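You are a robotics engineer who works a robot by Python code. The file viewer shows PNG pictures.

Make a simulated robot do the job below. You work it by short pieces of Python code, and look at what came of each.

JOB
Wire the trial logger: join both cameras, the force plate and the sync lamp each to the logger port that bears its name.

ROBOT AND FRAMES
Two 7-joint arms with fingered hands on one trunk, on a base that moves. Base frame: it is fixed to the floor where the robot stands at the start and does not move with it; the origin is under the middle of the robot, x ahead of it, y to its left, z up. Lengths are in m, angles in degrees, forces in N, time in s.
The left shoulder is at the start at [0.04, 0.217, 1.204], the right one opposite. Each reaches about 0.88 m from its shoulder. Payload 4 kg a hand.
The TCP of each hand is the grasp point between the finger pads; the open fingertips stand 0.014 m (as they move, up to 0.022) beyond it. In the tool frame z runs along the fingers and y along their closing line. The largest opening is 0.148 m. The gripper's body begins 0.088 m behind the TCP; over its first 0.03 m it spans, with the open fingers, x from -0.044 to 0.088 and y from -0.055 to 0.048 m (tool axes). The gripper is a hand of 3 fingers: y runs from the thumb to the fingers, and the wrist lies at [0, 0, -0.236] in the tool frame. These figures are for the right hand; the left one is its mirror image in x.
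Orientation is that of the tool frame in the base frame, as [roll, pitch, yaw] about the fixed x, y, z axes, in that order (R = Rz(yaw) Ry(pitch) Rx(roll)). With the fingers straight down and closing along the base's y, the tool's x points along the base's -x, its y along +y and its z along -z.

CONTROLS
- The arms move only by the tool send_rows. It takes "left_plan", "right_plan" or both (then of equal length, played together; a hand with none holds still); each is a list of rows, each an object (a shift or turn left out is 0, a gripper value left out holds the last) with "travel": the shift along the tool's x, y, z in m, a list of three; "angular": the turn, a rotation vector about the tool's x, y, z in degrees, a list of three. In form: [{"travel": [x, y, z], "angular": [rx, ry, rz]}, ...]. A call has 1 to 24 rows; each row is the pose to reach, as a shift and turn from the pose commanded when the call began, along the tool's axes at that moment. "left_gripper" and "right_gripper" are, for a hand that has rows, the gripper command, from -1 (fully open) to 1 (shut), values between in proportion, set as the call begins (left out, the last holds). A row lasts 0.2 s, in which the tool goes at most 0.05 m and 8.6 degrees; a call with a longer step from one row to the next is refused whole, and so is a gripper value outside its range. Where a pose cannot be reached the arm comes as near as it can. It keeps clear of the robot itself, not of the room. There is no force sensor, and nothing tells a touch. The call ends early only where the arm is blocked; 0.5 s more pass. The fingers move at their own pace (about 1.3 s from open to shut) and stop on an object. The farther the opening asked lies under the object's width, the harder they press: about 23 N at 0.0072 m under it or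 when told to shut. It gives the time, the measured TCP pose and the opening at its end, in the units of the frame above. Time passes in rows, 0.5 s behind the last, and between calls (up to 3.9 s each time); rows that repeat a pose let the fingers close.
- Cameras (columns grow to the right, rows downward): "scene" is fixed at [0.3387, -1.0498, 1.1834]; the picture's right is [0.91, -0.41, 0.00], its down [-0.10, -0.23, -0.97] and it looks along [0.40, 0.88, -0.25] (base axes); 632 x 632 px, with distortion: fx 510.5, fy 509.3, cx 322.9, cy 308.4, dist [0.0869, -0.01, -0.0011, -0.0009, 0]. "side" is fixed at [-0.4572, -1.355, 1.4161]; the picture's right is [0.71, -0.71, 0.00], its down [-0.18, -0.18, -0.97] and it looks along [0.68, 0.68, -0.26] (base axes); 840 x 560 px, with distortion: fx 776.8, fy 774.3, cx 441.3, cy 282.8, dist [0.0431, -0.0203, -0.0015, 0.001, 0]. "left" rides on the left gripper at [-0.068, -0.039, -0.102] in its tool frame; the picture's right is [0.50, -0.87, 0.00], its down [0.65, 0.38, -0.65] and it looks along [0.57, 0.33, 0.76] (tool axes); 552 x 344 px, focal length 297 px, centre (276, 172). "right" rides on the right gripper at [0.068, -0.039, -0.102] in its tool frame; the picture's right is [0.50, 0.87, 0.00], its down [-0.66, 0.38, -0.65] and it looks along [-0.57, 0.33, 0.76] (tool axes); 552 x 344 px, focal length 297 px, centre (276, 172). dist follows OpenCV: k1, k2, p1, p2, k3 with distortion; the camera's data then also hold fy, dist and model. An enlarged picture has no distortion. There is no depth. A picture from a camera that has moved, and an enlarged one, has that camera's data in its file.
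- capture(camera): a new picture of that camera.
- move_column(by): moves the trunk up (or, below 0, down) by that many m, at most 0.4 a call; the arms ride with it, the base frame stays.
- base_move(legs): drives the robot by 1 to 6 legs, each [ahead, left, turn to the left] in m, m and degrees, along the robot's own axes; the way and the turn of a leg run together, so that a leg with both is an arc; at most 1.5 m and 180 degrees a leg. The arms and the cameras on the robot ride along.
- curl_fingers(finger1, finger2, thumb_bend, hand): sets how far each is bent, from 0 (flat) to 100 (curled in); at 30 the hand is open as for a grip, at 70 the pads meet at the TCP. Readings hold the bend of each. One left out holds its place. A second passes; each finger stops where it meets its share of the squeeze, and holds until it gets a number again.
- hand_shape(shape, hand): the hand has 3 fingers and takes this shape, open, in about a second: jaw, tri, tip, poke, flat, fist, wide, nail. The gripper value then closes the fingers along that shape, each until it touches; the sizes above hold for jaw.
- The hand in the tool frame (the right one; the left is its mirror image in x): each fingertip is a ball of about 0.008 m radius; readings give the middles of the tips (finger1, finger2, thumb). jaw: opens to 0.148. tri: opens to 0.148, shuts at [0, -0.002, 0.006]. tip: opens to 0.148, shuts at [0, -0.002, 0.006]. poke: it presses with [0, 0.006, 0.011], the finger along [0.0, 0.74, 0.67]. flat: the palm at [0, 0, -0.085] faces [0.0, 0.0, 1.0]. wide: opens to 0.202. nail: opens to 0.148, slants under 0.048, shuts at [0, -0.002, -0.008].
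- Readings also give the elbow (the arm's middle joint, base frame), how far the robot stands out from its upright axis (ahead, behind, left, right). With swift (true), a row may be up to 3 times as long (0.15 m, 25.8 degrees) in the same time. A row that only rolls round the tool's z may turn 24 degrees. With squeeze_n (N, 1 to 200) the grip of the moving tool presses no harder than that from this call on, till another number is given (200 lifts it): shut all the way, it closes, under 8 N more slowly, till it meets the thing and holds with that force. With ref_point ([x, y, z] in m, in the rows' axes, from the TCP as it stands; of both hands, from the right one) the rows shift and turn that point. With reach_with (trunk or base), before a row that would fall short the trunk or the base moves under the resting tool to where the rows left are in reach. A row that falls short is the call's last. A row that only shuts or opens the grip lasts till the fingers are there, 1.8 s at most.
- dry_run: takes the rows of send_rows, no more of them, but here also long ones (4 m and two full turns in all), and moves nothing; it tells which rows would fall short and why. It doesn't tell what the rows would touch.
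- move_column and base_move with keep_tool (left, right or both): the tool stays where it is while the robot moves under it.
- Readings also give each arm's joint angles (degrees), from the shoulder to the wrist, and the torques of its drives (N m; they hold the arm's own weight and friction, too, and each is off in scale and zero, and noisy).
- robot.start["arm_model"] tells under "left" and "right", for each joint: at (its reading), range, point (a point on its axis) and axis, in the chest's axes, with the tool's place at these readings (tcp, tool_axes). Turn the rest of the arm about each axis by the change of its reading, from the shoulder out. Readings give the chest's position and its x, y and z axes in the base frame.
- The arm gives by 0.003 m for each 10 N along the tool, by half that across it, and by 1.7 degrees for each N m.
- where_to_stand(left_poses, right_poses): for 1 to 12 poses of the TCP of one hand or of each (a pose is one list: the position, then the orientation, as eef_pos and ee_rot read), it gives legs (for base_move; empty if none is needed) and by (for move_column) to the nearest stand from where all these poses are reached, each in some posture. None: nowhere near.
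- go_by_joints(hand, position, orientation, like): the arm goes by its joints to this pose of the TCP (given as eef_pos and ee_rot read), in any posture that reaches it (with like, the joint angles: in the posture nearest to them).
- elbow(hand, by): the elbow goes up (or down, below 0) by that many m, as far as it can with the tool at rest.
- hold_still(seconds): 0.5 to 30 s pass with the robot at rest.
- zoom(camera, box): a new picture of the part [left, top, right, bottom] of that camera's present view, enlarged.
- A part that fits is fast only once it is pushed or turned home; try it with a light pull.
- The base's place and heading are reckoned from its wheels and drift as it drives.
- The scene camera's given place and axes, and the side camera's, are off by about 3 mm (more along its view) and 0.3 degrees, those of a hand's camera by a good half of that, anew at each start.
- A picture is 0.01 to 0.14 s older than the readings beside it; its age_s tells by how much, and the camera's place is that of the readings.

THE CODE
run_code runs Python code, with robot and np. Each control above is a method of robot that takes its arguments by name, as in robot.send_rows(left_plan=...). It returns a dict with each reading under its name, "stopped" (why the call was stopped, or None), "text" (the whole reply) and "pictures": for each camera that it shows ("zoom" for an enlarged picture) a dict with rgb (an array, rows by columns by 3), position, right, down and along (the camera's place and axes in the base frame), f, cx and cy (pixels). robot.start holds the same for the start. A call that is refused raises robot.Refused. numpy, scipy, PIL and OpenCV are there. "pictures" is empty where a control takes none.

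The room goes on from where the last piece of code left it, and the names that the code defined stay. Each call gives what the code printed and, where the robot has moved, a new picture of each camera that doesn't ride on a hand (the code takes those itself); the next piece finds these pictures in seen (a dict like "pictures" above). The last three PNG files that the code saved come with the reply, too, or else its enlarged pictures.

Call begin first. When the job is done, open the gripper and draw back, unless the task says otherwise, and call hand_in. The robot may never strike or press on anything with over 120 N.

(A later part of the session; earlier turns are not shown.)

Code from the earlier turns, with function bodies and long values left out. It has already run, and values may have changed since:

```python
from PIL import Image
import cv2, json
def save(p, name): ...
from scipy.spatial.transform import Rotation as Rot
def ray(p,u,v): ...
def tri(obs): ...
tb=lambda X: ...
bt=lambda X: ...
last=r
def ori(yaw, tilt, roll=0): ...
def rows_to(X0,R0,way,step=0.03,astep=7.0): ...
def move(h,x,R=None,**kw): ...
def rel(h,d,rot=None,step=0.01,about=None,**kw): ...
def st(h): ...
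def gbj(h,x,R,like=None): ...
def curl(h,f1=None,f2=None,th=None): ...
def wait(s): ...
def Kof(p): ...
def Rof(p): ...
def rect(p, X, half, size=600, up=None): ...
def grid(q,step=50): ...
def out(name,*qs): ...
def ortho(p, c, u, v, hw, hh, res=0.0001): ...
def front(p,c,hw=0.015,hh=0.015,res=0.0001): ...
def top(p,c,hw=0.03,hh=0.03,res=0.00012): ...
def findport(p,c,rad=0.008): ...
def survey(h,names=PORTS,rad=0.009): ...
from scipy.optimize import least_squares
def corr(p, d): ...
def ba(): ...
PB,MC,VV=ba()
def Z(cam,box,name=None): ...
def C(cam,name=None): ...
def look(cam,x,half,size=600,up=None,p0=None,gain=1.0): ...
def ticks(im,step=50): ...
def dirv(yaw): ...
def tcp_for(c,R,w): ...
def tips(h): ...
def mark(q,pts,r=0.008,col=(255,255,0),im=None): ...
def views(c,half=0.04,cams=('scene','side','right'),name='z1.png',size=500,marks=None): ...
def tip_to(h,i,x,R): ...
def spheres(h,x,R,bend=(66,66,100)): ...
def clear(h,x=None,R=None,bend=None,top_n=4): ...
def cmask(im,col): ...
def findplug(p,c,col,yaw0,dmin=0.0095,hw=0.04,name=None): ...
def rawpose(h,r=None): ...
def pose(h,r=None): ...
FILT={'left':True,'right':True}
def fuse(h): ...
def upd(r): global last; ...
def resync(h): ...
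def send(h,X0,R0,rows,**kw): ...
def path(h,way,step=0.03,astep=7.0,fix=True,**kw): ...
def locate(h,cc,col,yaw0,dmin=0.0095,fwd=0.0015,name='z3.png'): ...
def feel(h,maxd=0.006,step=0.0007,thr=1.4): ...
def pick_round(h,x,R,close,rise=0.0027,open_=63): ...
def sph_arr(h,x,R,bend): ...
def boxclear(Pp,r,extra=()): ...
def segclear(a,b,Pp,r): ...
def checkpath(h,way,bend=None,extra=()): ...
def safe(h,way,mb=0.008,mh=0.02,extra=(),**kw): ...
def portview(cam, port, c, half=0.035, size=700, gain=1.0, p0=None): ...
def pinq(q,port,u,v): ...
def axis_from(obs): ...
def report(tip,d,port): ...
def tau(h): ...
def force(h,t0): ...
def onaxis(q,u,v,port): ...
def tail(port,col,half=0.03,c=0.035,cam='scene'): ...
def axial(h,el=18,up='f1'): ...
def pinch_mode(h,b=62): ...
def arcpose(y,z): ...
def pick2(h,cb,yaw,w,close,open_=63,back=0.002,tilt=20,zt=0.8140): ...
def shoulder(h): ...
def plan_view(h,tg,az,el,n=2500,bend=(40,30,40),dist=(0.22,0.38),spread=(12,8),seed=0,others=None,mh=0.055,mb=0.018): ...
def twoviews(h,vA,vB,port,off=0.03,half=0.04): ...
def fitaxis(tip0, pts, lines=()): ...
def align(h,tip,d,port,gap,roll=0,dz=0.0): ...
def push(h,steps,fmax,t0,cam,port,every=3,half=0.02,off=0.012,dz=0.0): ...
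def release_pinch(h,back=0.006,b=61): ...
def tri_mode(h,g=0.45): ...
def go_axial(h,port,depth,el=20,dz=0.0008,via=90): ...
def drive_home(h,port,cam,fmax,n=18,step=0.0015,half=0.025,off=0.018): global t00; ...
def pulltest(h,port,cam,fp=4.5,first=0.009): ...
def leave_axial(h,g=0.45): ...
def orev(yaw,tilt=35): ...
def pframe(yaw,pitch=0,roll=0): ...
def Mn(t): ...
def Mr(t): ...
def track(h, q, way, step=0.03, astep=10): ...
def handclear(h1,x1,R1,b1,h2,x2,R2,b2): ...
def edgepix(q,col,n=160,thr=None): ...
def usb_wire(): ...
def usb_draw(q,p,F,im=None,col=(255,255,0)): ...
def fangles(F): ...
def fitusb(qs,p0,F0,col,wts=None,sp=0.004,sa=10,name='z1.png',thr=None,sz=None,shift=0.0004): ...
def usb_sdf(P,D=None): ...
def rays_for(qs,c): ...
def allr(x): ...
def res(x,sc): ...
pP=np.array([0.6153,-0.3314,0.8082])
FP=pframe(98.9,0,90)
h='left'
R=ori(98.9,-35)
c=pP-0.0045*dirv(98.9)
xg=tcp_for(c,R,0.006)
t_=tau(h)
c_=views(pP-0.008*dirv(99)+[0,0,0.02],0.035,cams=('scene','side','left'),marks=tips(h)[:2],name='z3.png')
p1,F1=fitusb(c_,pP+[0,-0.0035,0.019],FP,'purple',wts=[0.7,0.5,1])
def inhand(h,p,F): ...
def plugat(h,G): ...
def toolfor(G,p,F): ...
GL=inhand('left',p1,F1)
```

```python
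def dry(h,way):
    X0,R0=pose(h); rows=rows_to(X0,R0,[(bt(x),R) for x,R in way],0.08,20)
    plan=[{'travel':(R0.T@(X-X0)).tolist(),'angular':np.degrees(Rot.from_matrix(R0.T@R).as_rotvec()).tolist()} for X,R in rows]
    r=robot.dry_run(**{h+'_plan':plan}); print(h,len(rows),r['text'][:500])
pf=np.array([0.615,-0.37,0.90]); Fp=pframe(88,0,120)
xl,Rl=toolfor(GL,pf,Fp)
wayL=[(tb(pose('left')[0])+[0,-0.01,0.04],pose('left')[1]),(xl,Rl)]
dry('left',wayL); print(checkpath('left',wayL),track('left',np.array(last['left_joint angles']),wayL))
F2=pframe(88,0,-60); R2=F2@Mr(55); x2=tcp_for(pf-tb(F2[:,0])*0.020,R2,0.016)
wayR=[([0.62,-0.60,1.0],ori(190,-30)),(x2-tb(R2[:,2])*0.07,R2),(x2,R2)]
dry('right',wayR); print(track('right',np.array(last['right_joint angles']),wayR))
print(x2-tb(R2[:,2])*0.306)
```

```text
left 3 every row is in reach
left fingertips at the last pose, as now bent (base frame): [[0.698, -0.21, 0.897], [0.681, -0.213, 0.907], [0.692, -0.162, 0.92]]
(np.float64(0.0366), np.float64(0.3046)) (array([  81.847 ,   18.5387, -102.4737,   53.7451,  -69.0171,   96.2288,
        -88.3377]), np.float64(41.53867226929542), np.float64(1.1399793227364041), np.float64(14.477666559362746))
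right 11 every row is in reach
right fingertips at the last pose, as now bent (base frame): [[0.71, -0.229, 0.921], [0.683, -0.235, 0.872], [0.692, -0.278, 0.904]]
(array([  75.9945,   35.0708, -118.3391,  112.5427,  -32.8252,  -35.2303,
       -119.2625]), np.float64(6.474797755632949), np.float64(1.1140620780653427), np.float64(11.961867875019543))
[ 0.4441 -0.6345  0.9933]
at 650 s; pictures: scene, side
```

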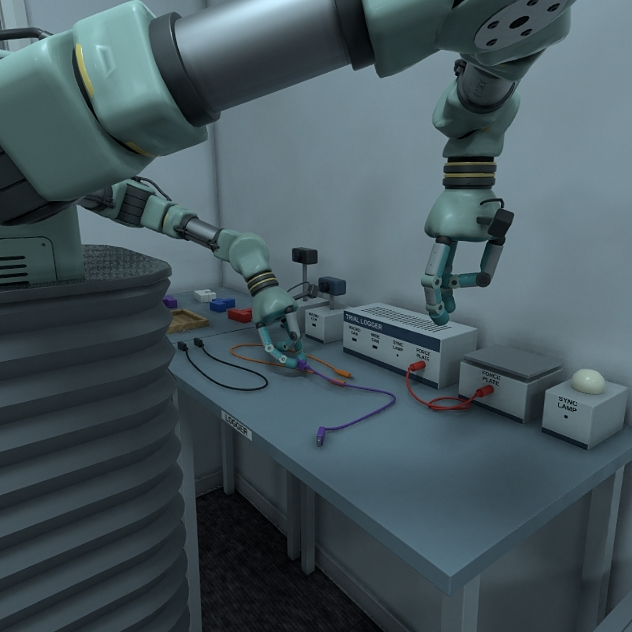

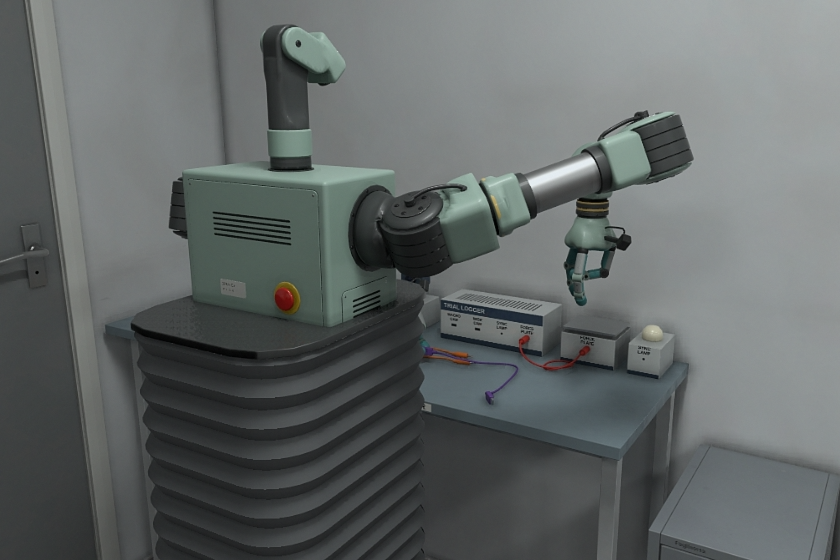

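```python
safe('left',wayL,step=0.015,astep=4); st('left')
wayR=[([0.62,-0.60,1.0],ori(190,-30)),(x2-tb(R2[:,2])*0.05,R2)]
safe('right',wayR); st('right'); print(tb(np.array(last['right_elbow'])) if 'right_elbow' in last else [k for k in last])
pp,FF=plugat('left',GL)
qs=views(pp-tb(FF[:,0])*0.014,0.035,cams=('scene','left','right'),name='z2.png')
p1,F1=fitusb(qs,pp,FF,'purple',wts=[0.7,1,1])
```

```text
left tb [ 0.6204 -0.372   0.9065] yaw 107.5 tilt -31.2 roll 30.8 q [82, 20, -102, 57, -70, 95, -86] bend [69.0, 69.0, 100.0] tips [[-0.0097, 0.002, 0.0052], [0.0106, 0.0011, 0.0049], [0.0001, 0.0276, -0.0401]]
right tb [ 0.5787 -0.4297  0.9199] yaw -40.8 tilt -24.2 roll 60.1 q [78, 43, -121, 121, -34, -37, -120] bend [57.0, 57.0, 100.0] tips [[0.028, 0.0159, 0.0063], [-0.0281, 0.0163, 0.0058], [0.0, 0.0277, -0.0393]]
[ 0.4147 -0.8607  1.1291]
face [ 0.6158 -0.3672  0.9006] ypr (np.float64(87.2), np.float64(0.4), np.float64(119.8)) inl [0, 62, 69] shifts [-0.   0.   0.  -0.2  0.1  0.1]
at 662 s; pictures: scene, side, z2.png, z1.png
```

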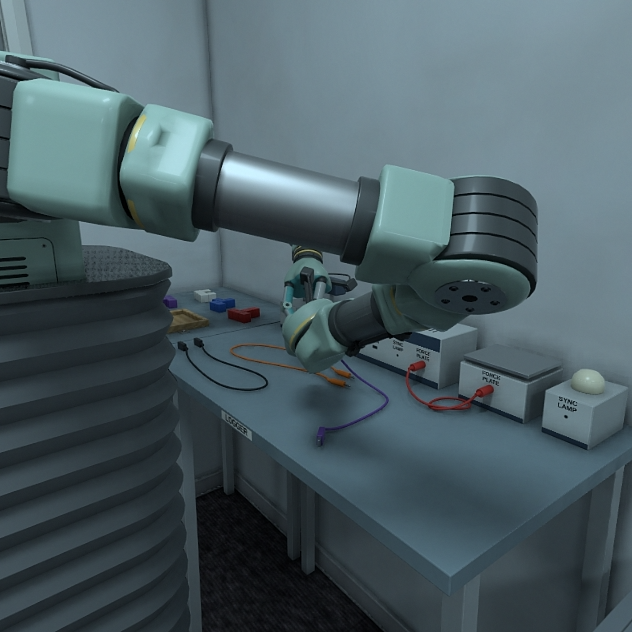

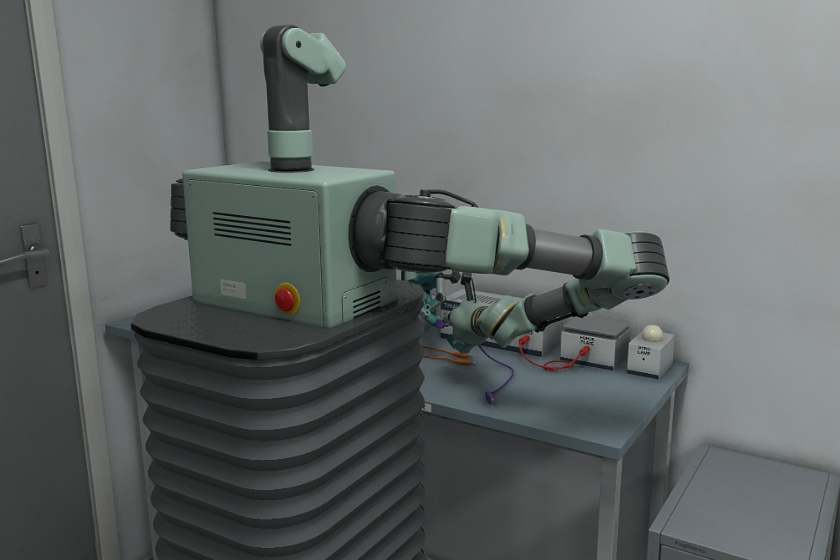

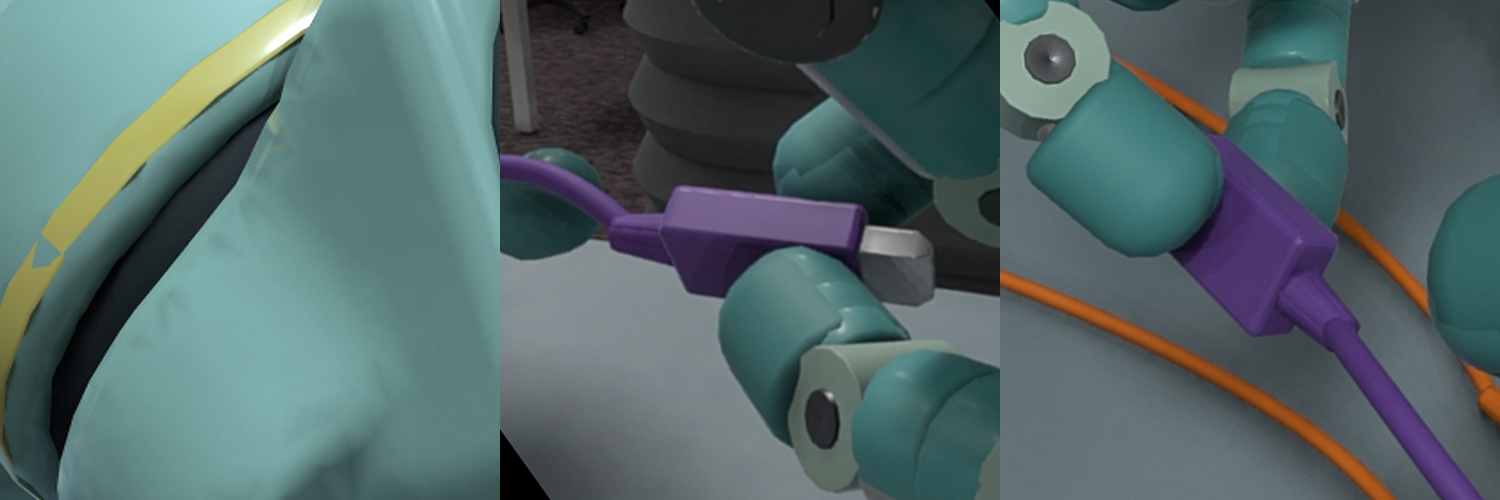

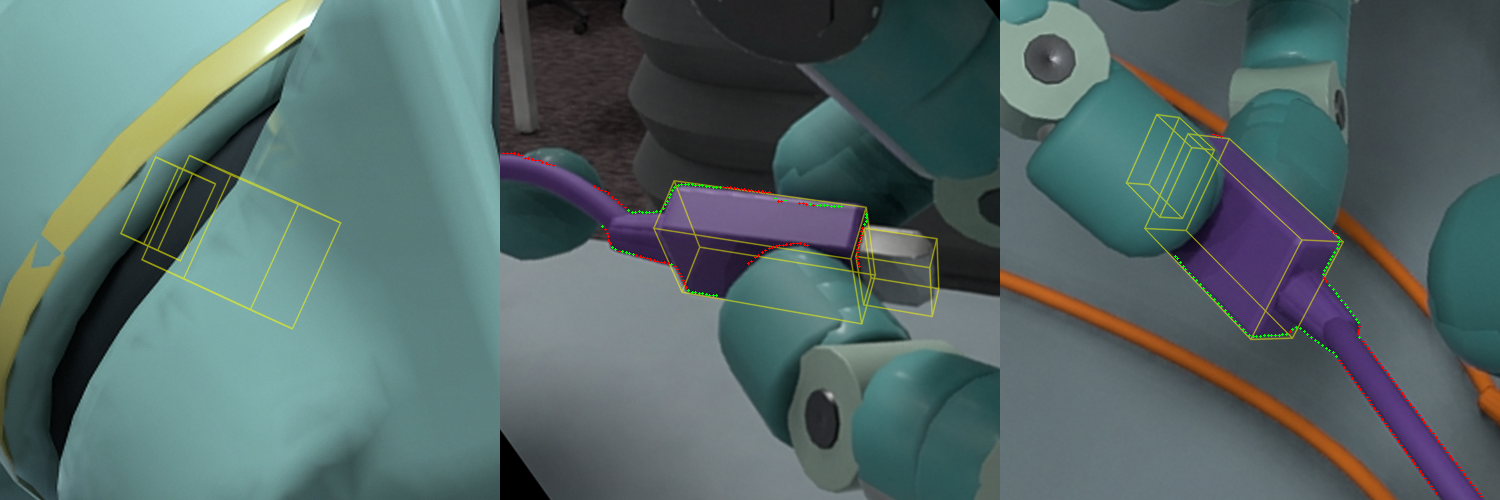

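```python
def fitusb(qs,p0,F0,col,wts=None,sp=0.004,sa=6,name='z1.png',thr=None,shift=0.001,srch=0.004,quiet=False):
    EP=[edgepix(q,col,260,thr=(thr[i] if thr else None)) for i,q in enumerate(qs)]; RS=[]; x=np.zeros(6+2*len(qs))
    ss=np.linspace(-0.03,0.03,101); wts=wts or [1]*len(qs); X0=bt(p0)
    for i,(q,P) in enumerate(zip(qs,EP)):
        d=np.array([ray(q,*u)[1] for u in P]).reshape(-1,3); o=np.array(q['position'])
        c=X0-F0[:,0]*0.016; R_=o+d[:,None]*(((c-o)@d.T)[:,None]+ss)[...,None]
        k=usb_sdf((R_-X0)@F0).min(1)<srch+0.002 if len(P) else np.zeros(0,bool); R_=R_[k]; P=P[k]
        if len(P)>10:
            g=np.arange(-srch,srch+1e-6,0.0008); Rs=R_[::2,::2]
            S=[(np.exp(-(usb_sdf((Rs+q['right']*a+q['down']*b-X0)@F0).min(1)/0.0007)**2).sum(),a,b) for a in g for b in g]
            _,a,b=max(S); x[6+2*i:8+2*i]=a,b
            k=np.abs(usb_sdf((R_+q['right']*a+q['down']*b-X0)@F0).min(1))<0.002; R_=R_[k]; P=P[k]
        RS.append(R_); EP[i]=P
    def un(x): return bt(p0+x[:3]),Rot.from_rotvec(x[3:6]*30).as_matrix()@F0
    def rr(x):
        X,F=un(x); return [usb_sdf((R_+q['right']*x[6+2*i]+q['down']*x[7+2*i]-X)@F).min(1) if len(R_) else np.zeros(0) for i,(R_,q) in enumerate(zip(RS,qs))]
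    def res(x,sc):
        r=np.concatenate([np.sign(e)*np.sqrt(np.log1p((e/sc)**2))*0.6 for e in rr(x)])
        return np.r_[r,x[:3]/sp,x[3:6]*30/np.radians(sa),np.repeat(wts,2)*x[6:]/shift]
    for sc in (0.0006,0.0003): x=least_squares(res,x,args=(sc,),x_scale=1e-3,max_nfev=40).x
    X,F=un(x); ims=[]
    for i,(q,P,e) in enumerate(zip(qs,EP,rr(x))):
        im=usb_draw(q,tb(X-q['right']*x[6+2*i]-q['down']*x[7+2*i]),F)
        for u,ee in zip(P,e): cv2.circle(im,(int(u[0]),int(u[1])),1,(0,255,0) if abs(ee)<0.0003 else (255,0,0),-1)
        ims.append(im)
    out(name,*ims); print('face',tb(X).round(4),'ypr',[float(v) for v in fangles(F)],'inl',[int((abs(e)<0.0003).sum()) for e in rr(x)],'shifts',(x[6:]*1000).round(1))
    return tb(X),F
p1,F1=fitusb(qs[1:],pp,FF,'purple'); print(pp,fangles(FF))
for h_ in('left','right'): print(h_,tb(rawpose(h_)[0]-pose(h_)[0])*1000)
Image.fromarray(np.hstack([C('left')['rgb'],C('right')['rgb']])).save('z2.png')
```

```text
face [ 0.6144 -0.3681  0.901 ] ypr [87.3, 0.7, 119.2] inl [93, 124] shifts [-0.3 -1.1 -0.3  1. ]
[ 0.6151 -0.3696  0.9001] (np.float64(88.1), np.float64(-0.0), np.float64(120.0))
left [ 0.1119  0.5958 -0.0122]
right [ 0.2315 -0.4984  0.0341]
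at 662 s; pictures: z1.png, z2.png
```

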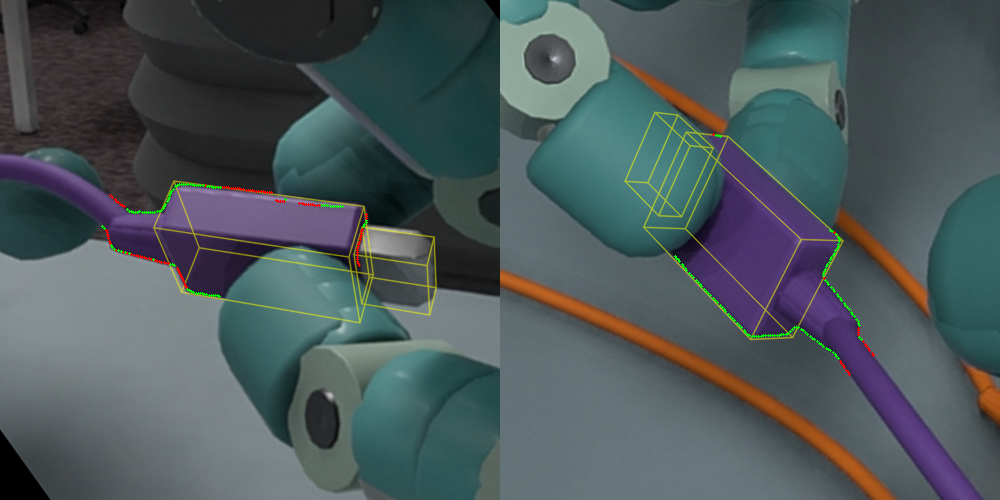

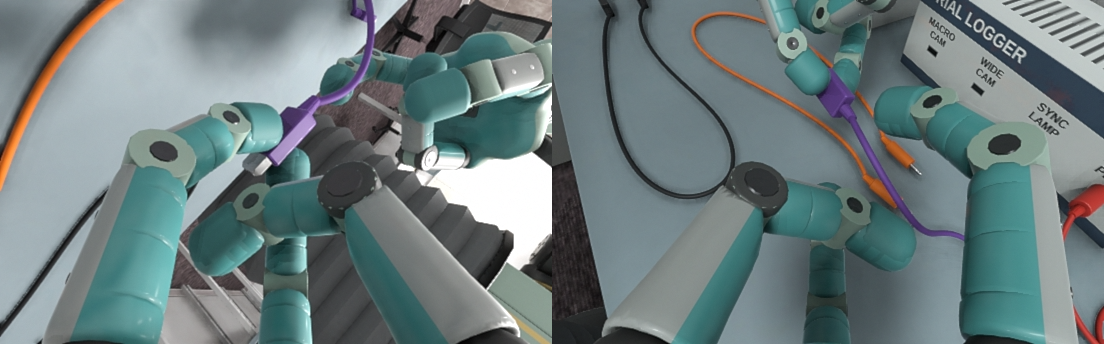

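```python
ql=look('left',pp-tb(FF[:,0])*0.012,0.028,700); qr=look('right',pp-tb(FF[:,0])*0.012,0.028,700)
out('z1.png',usb_draw(ql,pp,FF),usb_draw(qr,pp,FF))
out('z2.png',ql,qr)
```

```text
at 662 s; pictures: z1.png, z2.png
```

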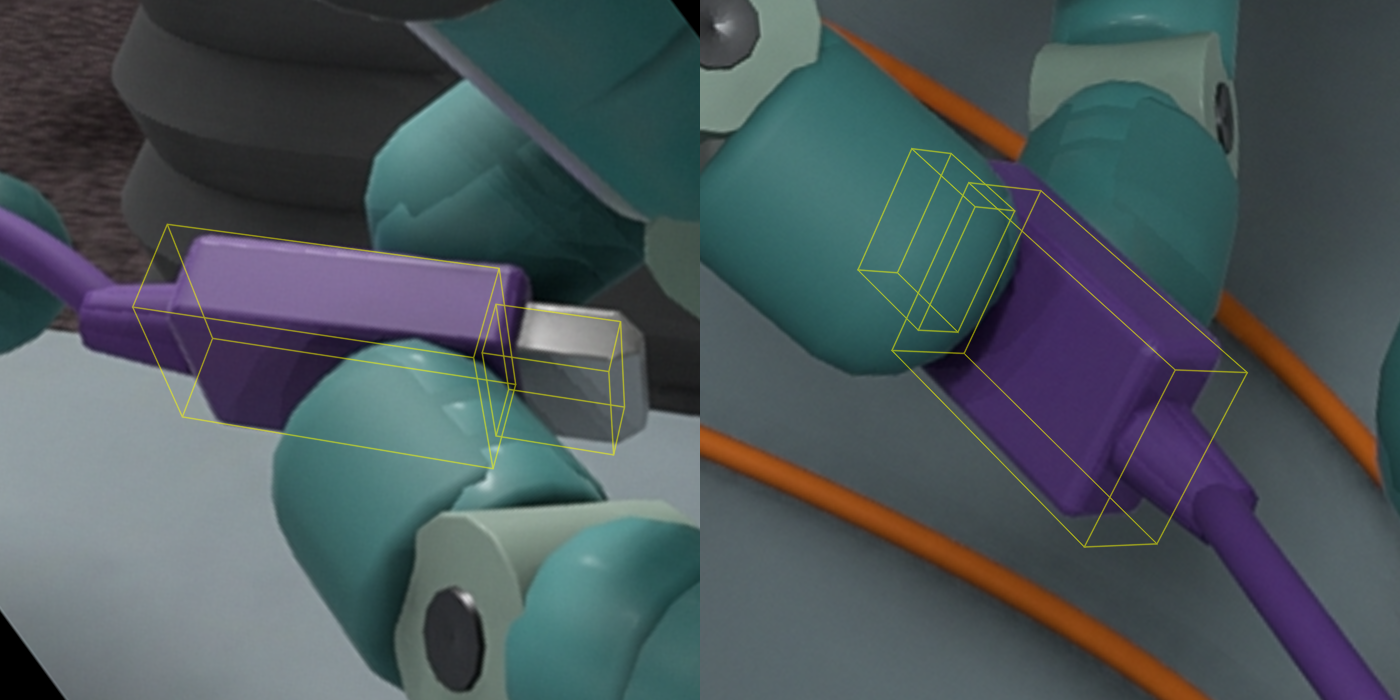

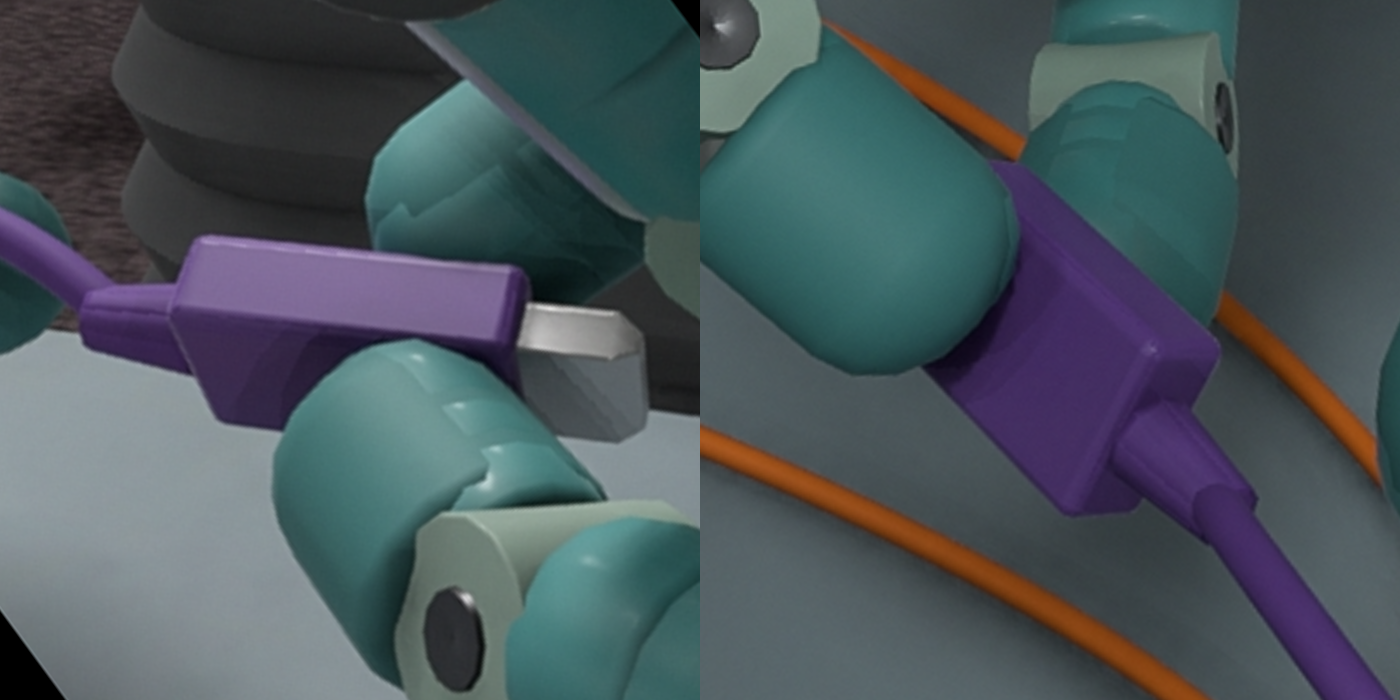

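```python
def incam(q,ref,half=0.028,size=700):
    # same part of the hand camera's view as ref (a point in camera axes)
    p=q['raw']; Rc=np.stack([p['right'],p['down'],p['along']],1)
    return rect(p,p['position']+Rc@ref,half,size,up=-np.array(p['down']))
p_=ql['raw']; Rc=np.stack([p_['right'],p_['down'],p_['along']],1); ref=Rc.T@(bt(pp-tb(FF[:,0])*0.012)-p_['position'])
A=incam(c_[2],ref); B_=incam(ql,ref); out('z1.png',A,B_,((A['rgb'].astype(int)+B_['rgb'])//2).astype(np.uint8))
for q in (c_[2],ql):
    X,R=q['tool']; p=q['raw']; print(R.T@(p['position']-X),R.T@p['along'])
```

```text
[-0.0668 -0.0394 -0.1   ] [0.5676 0.3255 0.7563]
[-0.0649 -0.037  -0.1007] [0.5645 0.3246 0.7589]
at 662 s; pictures: none, as the robot has not moved
```

```python
print(MC)
for h_ in('left','right'):
    r=robot.capture(camera=h_); p=r['pictures'][h_]; print([k for k in r if 'eef' in k],[k for k in p])
    for nm,(X,R) in (('est',pose(h_)),('rawlast',rawpose(h_))):
        print(h_,nm,R.T@(np.array(p['position'])-X),R.T@np.array(p['along']),R.T@np.array(p['right']))
    p=robot.zoom(camera=h_,box=[100,100,300,220])['pictures']['zoom']; X,R=rawpose(h_)
    print(h_,'zoom',R.T@(np.array(p['position'])-X),R.T@np.array(p['along']))
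    print('rot est-raw',np.degrees(Rot.from_matrix(pose(h_)[1].T@rawpose(h_)[1]).as_rotvec()))
out('z1.png',A,B_,((A['rgb'].astype(int)+B_['rgb'])//2).astype(np.uint8))
```

```text
{'left': array([-0.0016, -0.0002,  0.0025,  0.0002, -0.0004, -0.001 ]), 'right': array([ 0.0001, -0.0006, -0.0025,  0.    , -0.0009, -0.0002]), 'scene': array([ 0.0005,  0.0011, -0.0088, -0.0039,  0.0013, -0.0016]), 'side': array([ 0.0029, -0.    , -0.0003,  0.0008,  0.005 ,  0.0009])}
[] ['position', 'right', 'down', 'along', 'f', 'cx', 'cy', 'age_s', 'rgb']
left est [-0.0654 -0.0392 -0.1027] [0.5649 0.3244 0.7587] [ 0.4982 -0.8671 -0.0002]
left rawlast [-0.0652 -0.0397 -0.1023] [0.5645 0.3252 0.7587] [ 0.4983 -0.867   0.0009]
left zoom [-0.0652 -0.0397 -0.1023] [0.5645 0.3252 0.7587]
rot est-raw [ 0.0522  0.0269 -0.0115]
[] ['position', 'right', 'down', 'along', 'f', 'cx', 'cy', 'age_s', 'rgb']
right est [ 0.0672 -0.0384 -0.1022] [-0.5626  0.328   0.7589] [ 0.5016  0.8651 -0.0021]
right rawlast [ 0.0672 -0.039  -0.1017] [-0.5645  0.3291  0.757 ] [ 0.5007  0.8657 -0.0031]
right zoom [ 0.0672 -0.039  -0.1017] [-0.5645  0.3291  0.757 ]
rot est-raw [ 0.1316  0.1138 -0.0623]
at 662 s; pictures: none, as the robot has not moved
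```

```python
def mount(h):
    s=1 if h=='right' else -1
    al=np.array([-0.5655*s,0.3265,0.7574]); al/=np.linalg.norm(al); rt=np.array([0.5,0.866*s,0.0]); rt-=al*(rt@al); rt/=np.linalg.norm(rt)
    return np.array([0.0678*s,-0.0391,-0.1018]),rt,np.cross(al,rt),al
USEEST=True
def estcam(cam,p):
    if cam not in('left','right') or not USEEST: return p
    X,R=pose(cam); o,rt,dn,al=mount(cam); p=dict(p); p['rep']=np.array(p['position'])
    p['position'],p['right'],p['down'],p['along']=X+R@o,R@rt,R@dn,R@al; p['dev']=R.T@(p['rep']-p['position']); return p
def Z(cam,box,name=None):
    p=robot.zoom(camera=cam,box=[float(b) for b in box])['pictures']['zoom']
    if name: save(p,name)
    return corr(estcam(cam,p),MC[cam])
def C(cam,name=None):
    p=robot.capture(camera=cam)['pictures'][cam]
    if name: save(p,name)
    return corr(estcam(cam,p),MC[cam])
print(mount('left'),mount('right'))
qs=views(pp-tb(FF[:,0])*0.014,0.03,cams=('left','right'),name='z2.png',size=600)
p1,F1=fitusb(qs,pp,FF,'purple')
out('z3.png',A,B_,((A['rgb'].astype(int)+B_['rgb'])//2).astype(np.uint8))
```

```text
(array([-0.0678, -0.0391, -0.1018]), array([ 0.5  , -0.866, -0.   ]), array([ 0.6559,  0.3787, -0.653 ]), array([0.5655, 0.3265, 0.7574])) (array([ 0.0678, -0.0391, -0.1018]), array([0.5  , 0.866, 0.   ]), array([-0.6559,  0.3787, -0.653 ]), array([-0.5655,  0.3265,  0.7574]))
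face [ 0.6153 -0.3674  0.9   ] ypr [87.9, 1.1, 118.8] inl [126, 127] shifts [ 0.6 -1.8  0.9  1.4]
at 662 s; pictures: z2.png, z1.png
```

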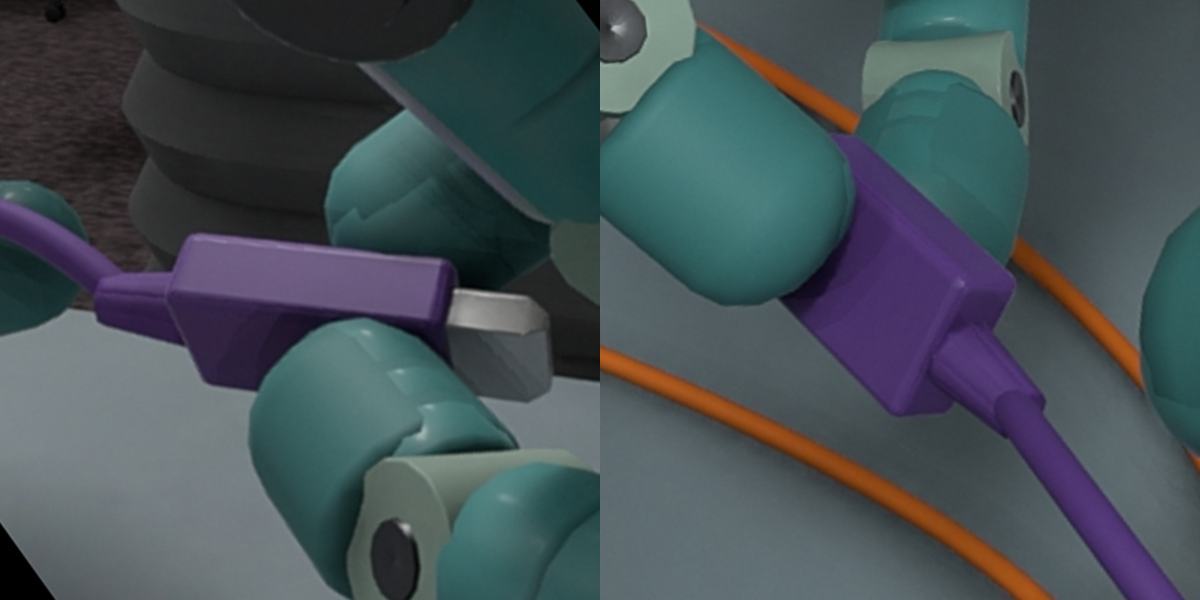

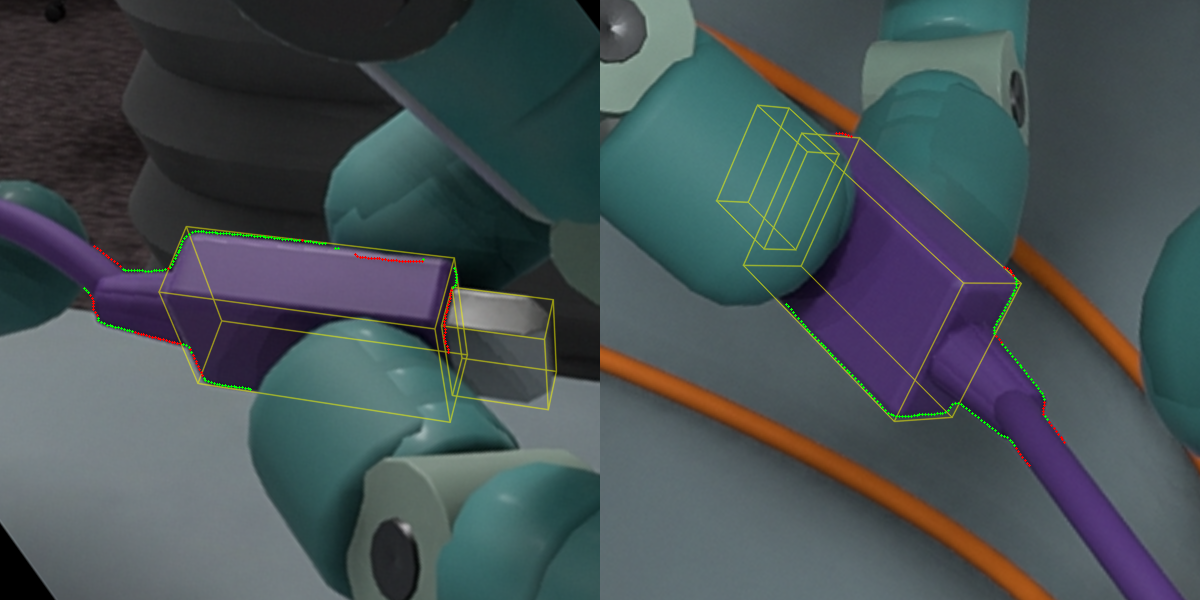

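```python
q=qs[1]; pr=p1-tb(q['right']*0.0009+q['down']*0.0014)
F2=F1@Rot.from_rotvec([np.pi,0,0]).as_matrix(); print(fangles(F2))
R2=F2@Mr(55)
def pinch_tcp(c,R,y): return np.array(c)-tb(R@np.array([0,y,0.006]))
x2=pinch_tcp(pr-tb(F2[:,0])*0.0215,R2,0.0092)
curl('right',60,60)
print(handclear('left',tb(pose('left')[0]),pose('left')[1],(69,69,100),'right',x2,R2,(60,60,100)))
path('right',[(x2-tb(R2[:,2])*0.025,R2)],step=0.012); path('right',[(x2-tb(R2[:,2])*0.006,R2)],step=0.006)
qs=views(pp-tb(FF[:,0])*0.018,0.035,cams=('left','right'),name='z2.png',size=600,marks=tips('right')[:2])
p1,F1=fitusb(qs,p1,F1,'purple')
print('right tips in plug frame',((bt(tips('right')[:2])-bt(p1))@F2*1000).round(1))
```

```text
(np.float64(87.9), np.float64(1.1), np.float64(-61.2))
(np.float64(0.0128), 'f10', 'f10')
face [ 0.6153 -0.3666  0.8998] ypr [87.8, 0.7, 120.1] inl [88, 159] shifts [ 1.  -1.4  1.1  1.1]
right tips in plug frame [[-27.8 -23.3   1.8]
 [-28.1  22.9   1.5]]
at 667 s; pictures: scene, side, z2.png, z1.png
```

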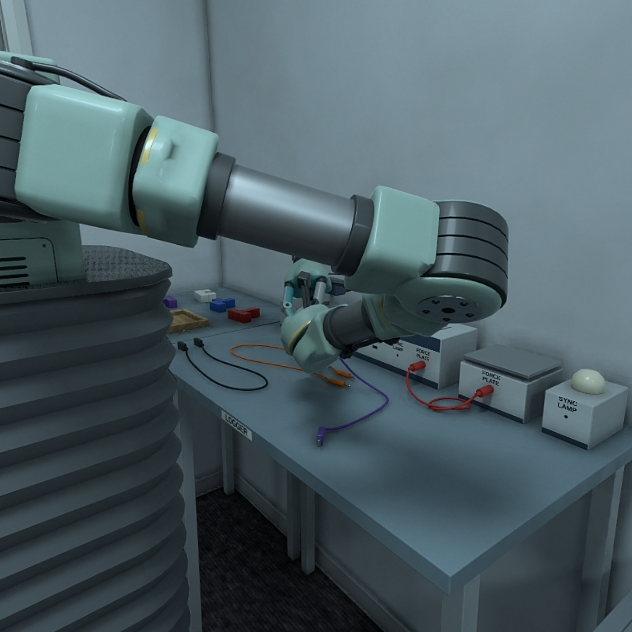

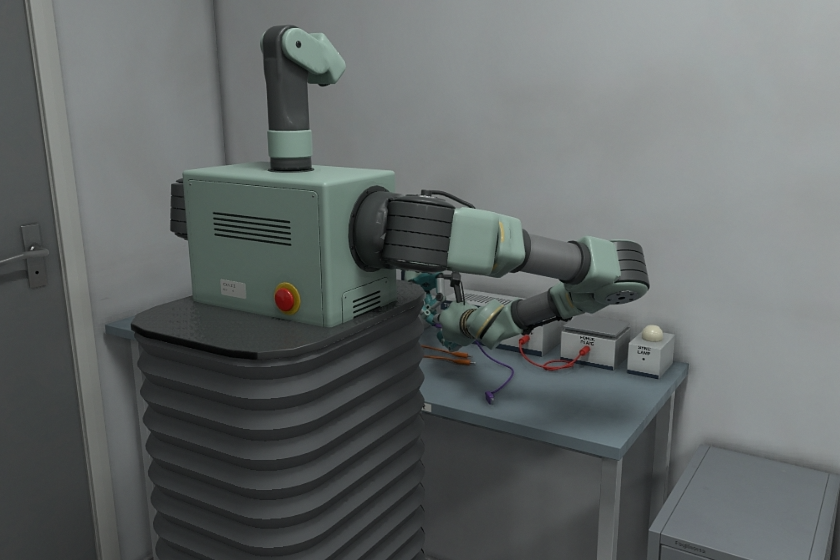

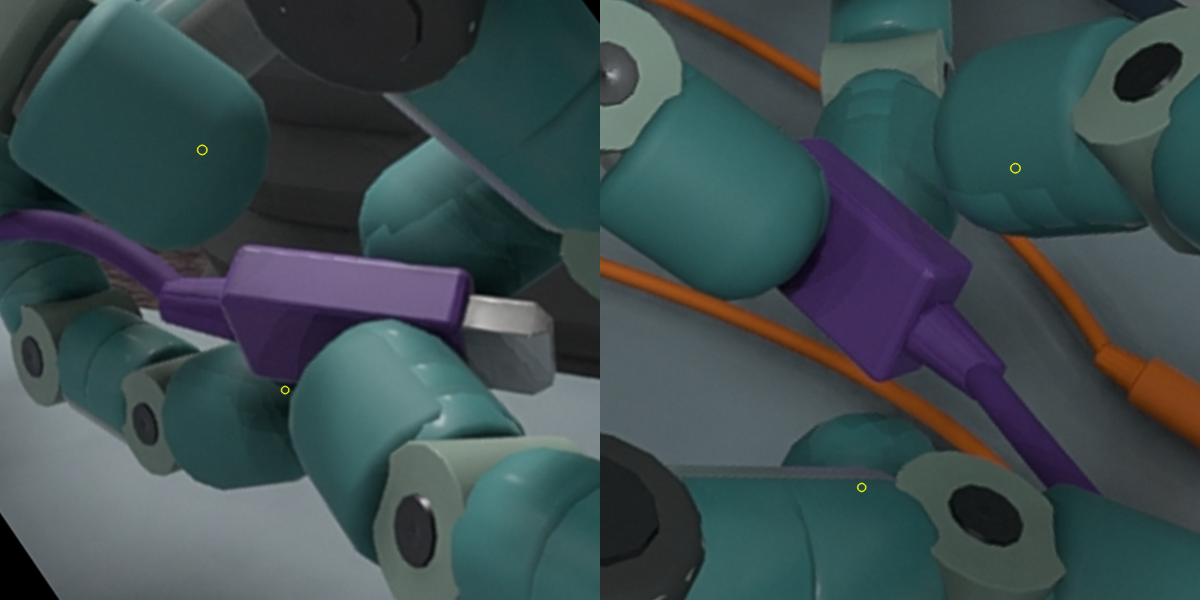

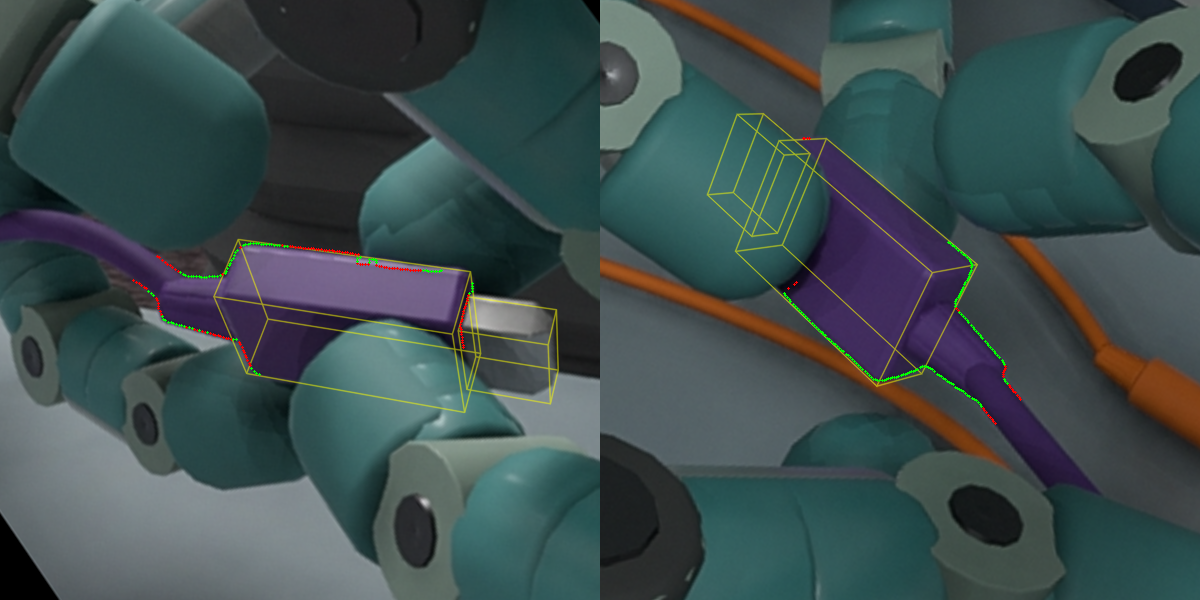

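```python
h='right'
x2b=x2-tb(F2[:,2])*0.0007
path(h,[(x2b,R2)],step=0.004); curl(h,62.5,62.5)
print('right tips in plug frame',((bt(tips(h)[:2])-bt(p1))@F2*1000).round(1))
qs=views(pp-tb(FF[:,0])*0.018,0.035,cams=('left','right'),name='z1.png',size=600,marks=tips(h)[:2])
```

```text
right tips in plug frame [[-22.8 -21.4  -1.5]
 [-23.2  19.2  -2.2]]
at 673 s; pictures: scene, side, z1.png
```

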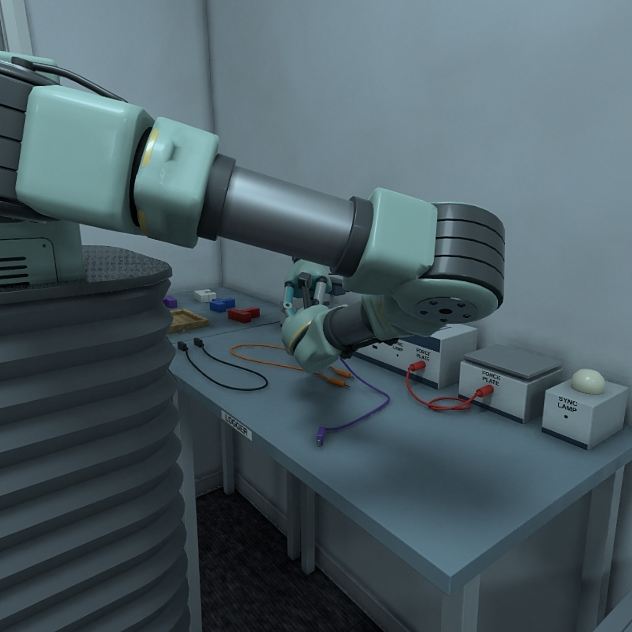

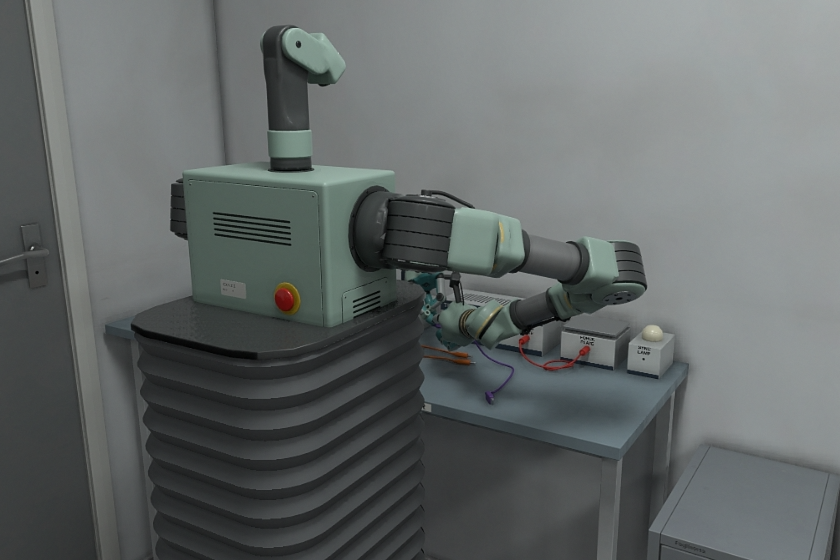

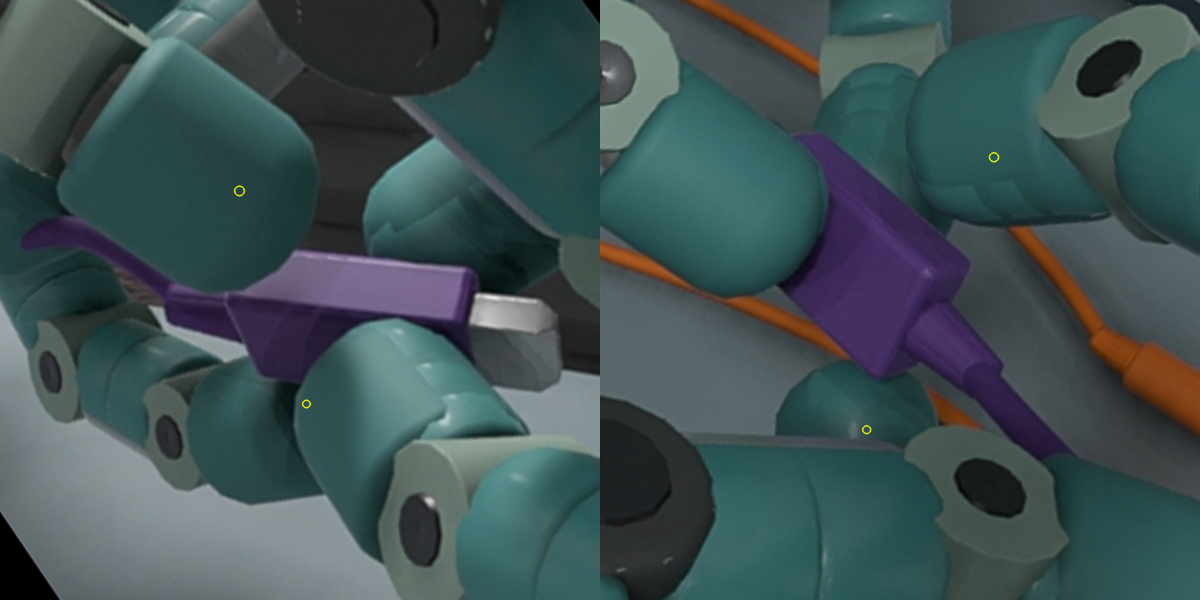

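```python
rel(h,tb(F2[:,0])*0.0015+tb(F2[:,1])*0.0005); FILT['right']=FILT['left']=False
tR=tau('right'); tL=tau('left')
curl(h,70,70); wait(1.0); st(h); st('left'); print(force('right',tR),force('left',tL))
print('right tips in plug frame',((bt(tips(h)[:2])-bt(p1))@F2*1000).round(1))
qs=views(pp-tb(FF[:,0])*0.018,0.035,cams=('left','right'),name='z1.png',size=600,marks=tips(h)[:2])
```

```text
right tb [ 0.6052 -0.3856  0.9051] yaw -40.3 tilt -23.9 roll 61.2 q [75, 35, -118, 113, -35, -37, -119] bend [65.0, 64.0, 100.0] tips [[0.0129, 0.0056, 0.0098], [-0.0151, 0.0065, 0.0114], [0.0, 0.0284, -0.0376]]
left tb [ 0.6201 -0.3712  0.9069] yaw 107.6 tilt -31.2 roll 30.7 q [82, 20, -102, 57, -70, 95, -86] bend [69.0, 69.0, 100.0] tips [[-0.0104, 0.0041, 0.0043], [0.0097, 0.0023, 0.0064], [-0.0002, 0.0278, -0.0402]]
[-0.6 -2.9 -0.2] [0.5 2.3 0.3]
right tips in plug frame [[-14.4 -13.4   0.8]
 [-13.6  14.6  -0.9]]
at 680 s; pictures: scene, side, z1.png
```

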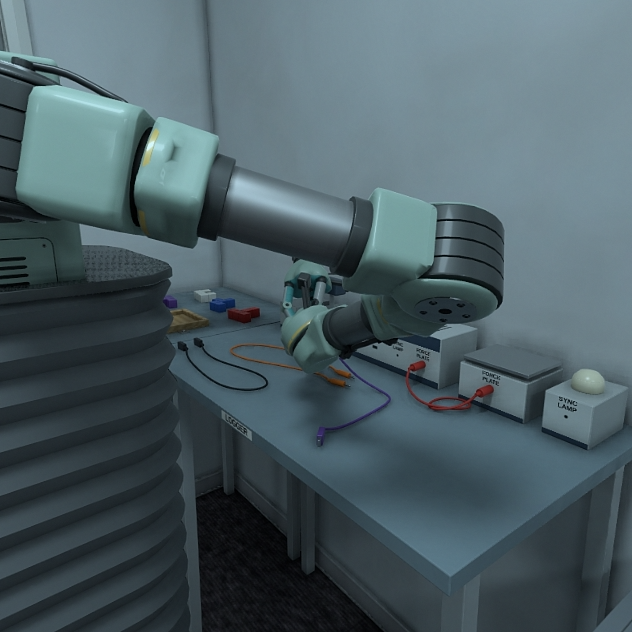

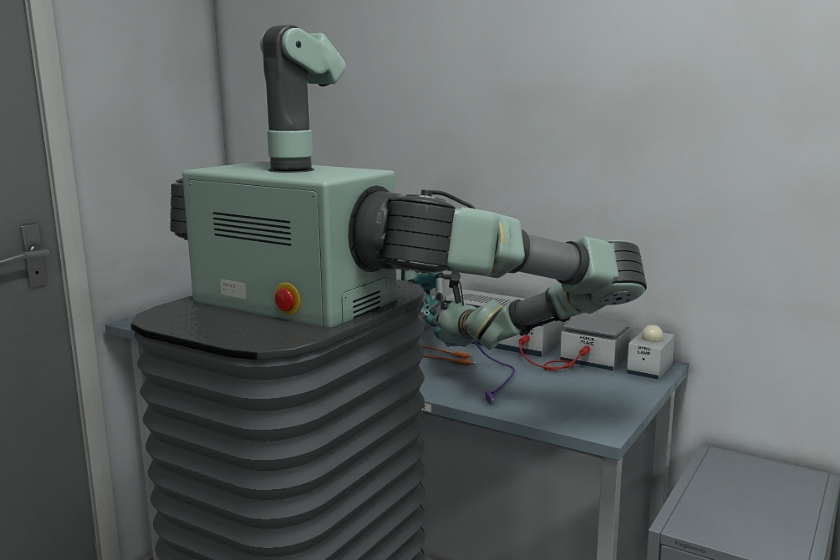

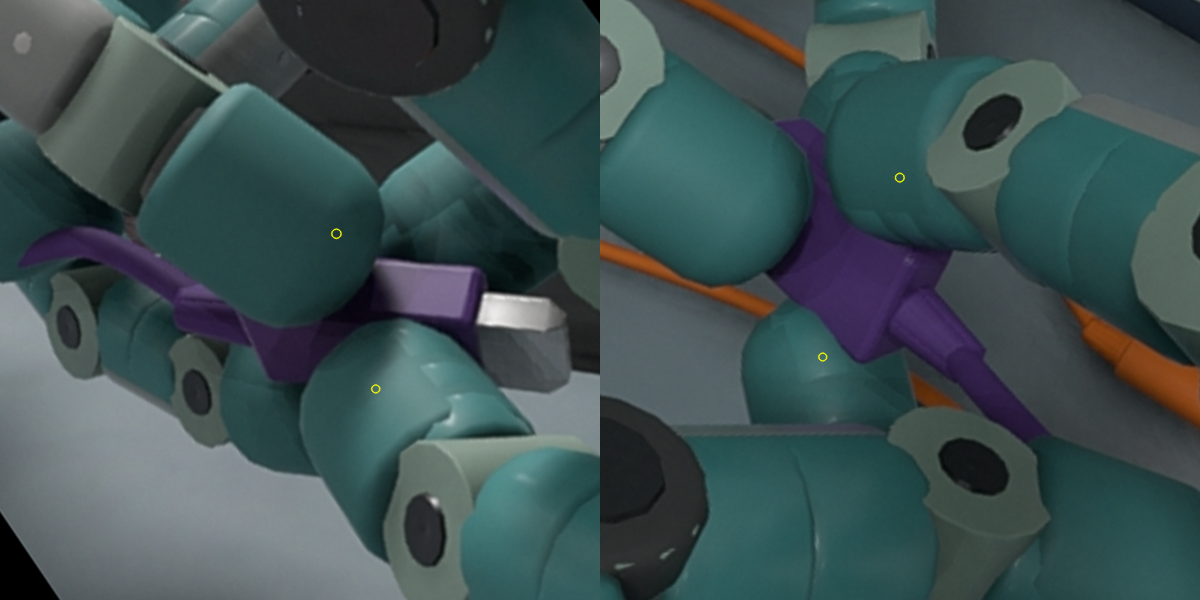

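```python
curl('left',61,61); wait(0.5); st('right')
FILT['right']=FILT['left']=True
Rl=pose('left')[1]
rel('left',-tb(Rl[:,2])*0.012+tb(F2[:,0])*0.012,step=0.006); rel('left',-tb(Rl[:,2])*0.01+tb(F2[:,0])*0.015,step=0.01)
qs=views(p1-tb(F2[:,0])*0.012,0.03,cams=('left','right'),name='z2.png',size=600)
p2,F2m=fitusb(qs,p1+tb(F2[:,0])*0.002,F2,'purple'); st('right')
print('right tips in plug frame',((bt(tips('right')[:2])-bt(p2))@F2m*1000).round(1))
```

```text
right tb [ 0.6052 -0.3856  0.9051] yaw -40.3 tilt -23.9 roll 61.2 q [75, 35, -118, 113, -35, -37, -119] bend [65.0, 64.0, 100.0] tips [[0.013, 0.0045, 0.0089], [-0.014, 0.0057, 0.0105], [0.0, 0.0284, -0.0376]]
face [ 0.6147 -0.3625  0.9021] ypr [90.9, 3.4, -64.4] inl [70, 163] shifts [ 1.3 -1.4  1.7  0.7]
right tb [ 0.6052 -0.3856  0.9051] yaw -40.3 tilt -23.9 roll 61.2 q [75, 35, -118, 113, -35, -37, -119] bend [65.0, 64.0, 100.0] tips [[0.013, 0.0045, 0.0089], [-0.014, 0.0057, 0.0105], [0.0, 0.0284, -0.0376]]
right tips in plug frame [[-18.4 -12.1   1. ]
 [-18.2  14.9   0.5]]
at 684 s; pictures: scene, side, z2.png, z1.png
```

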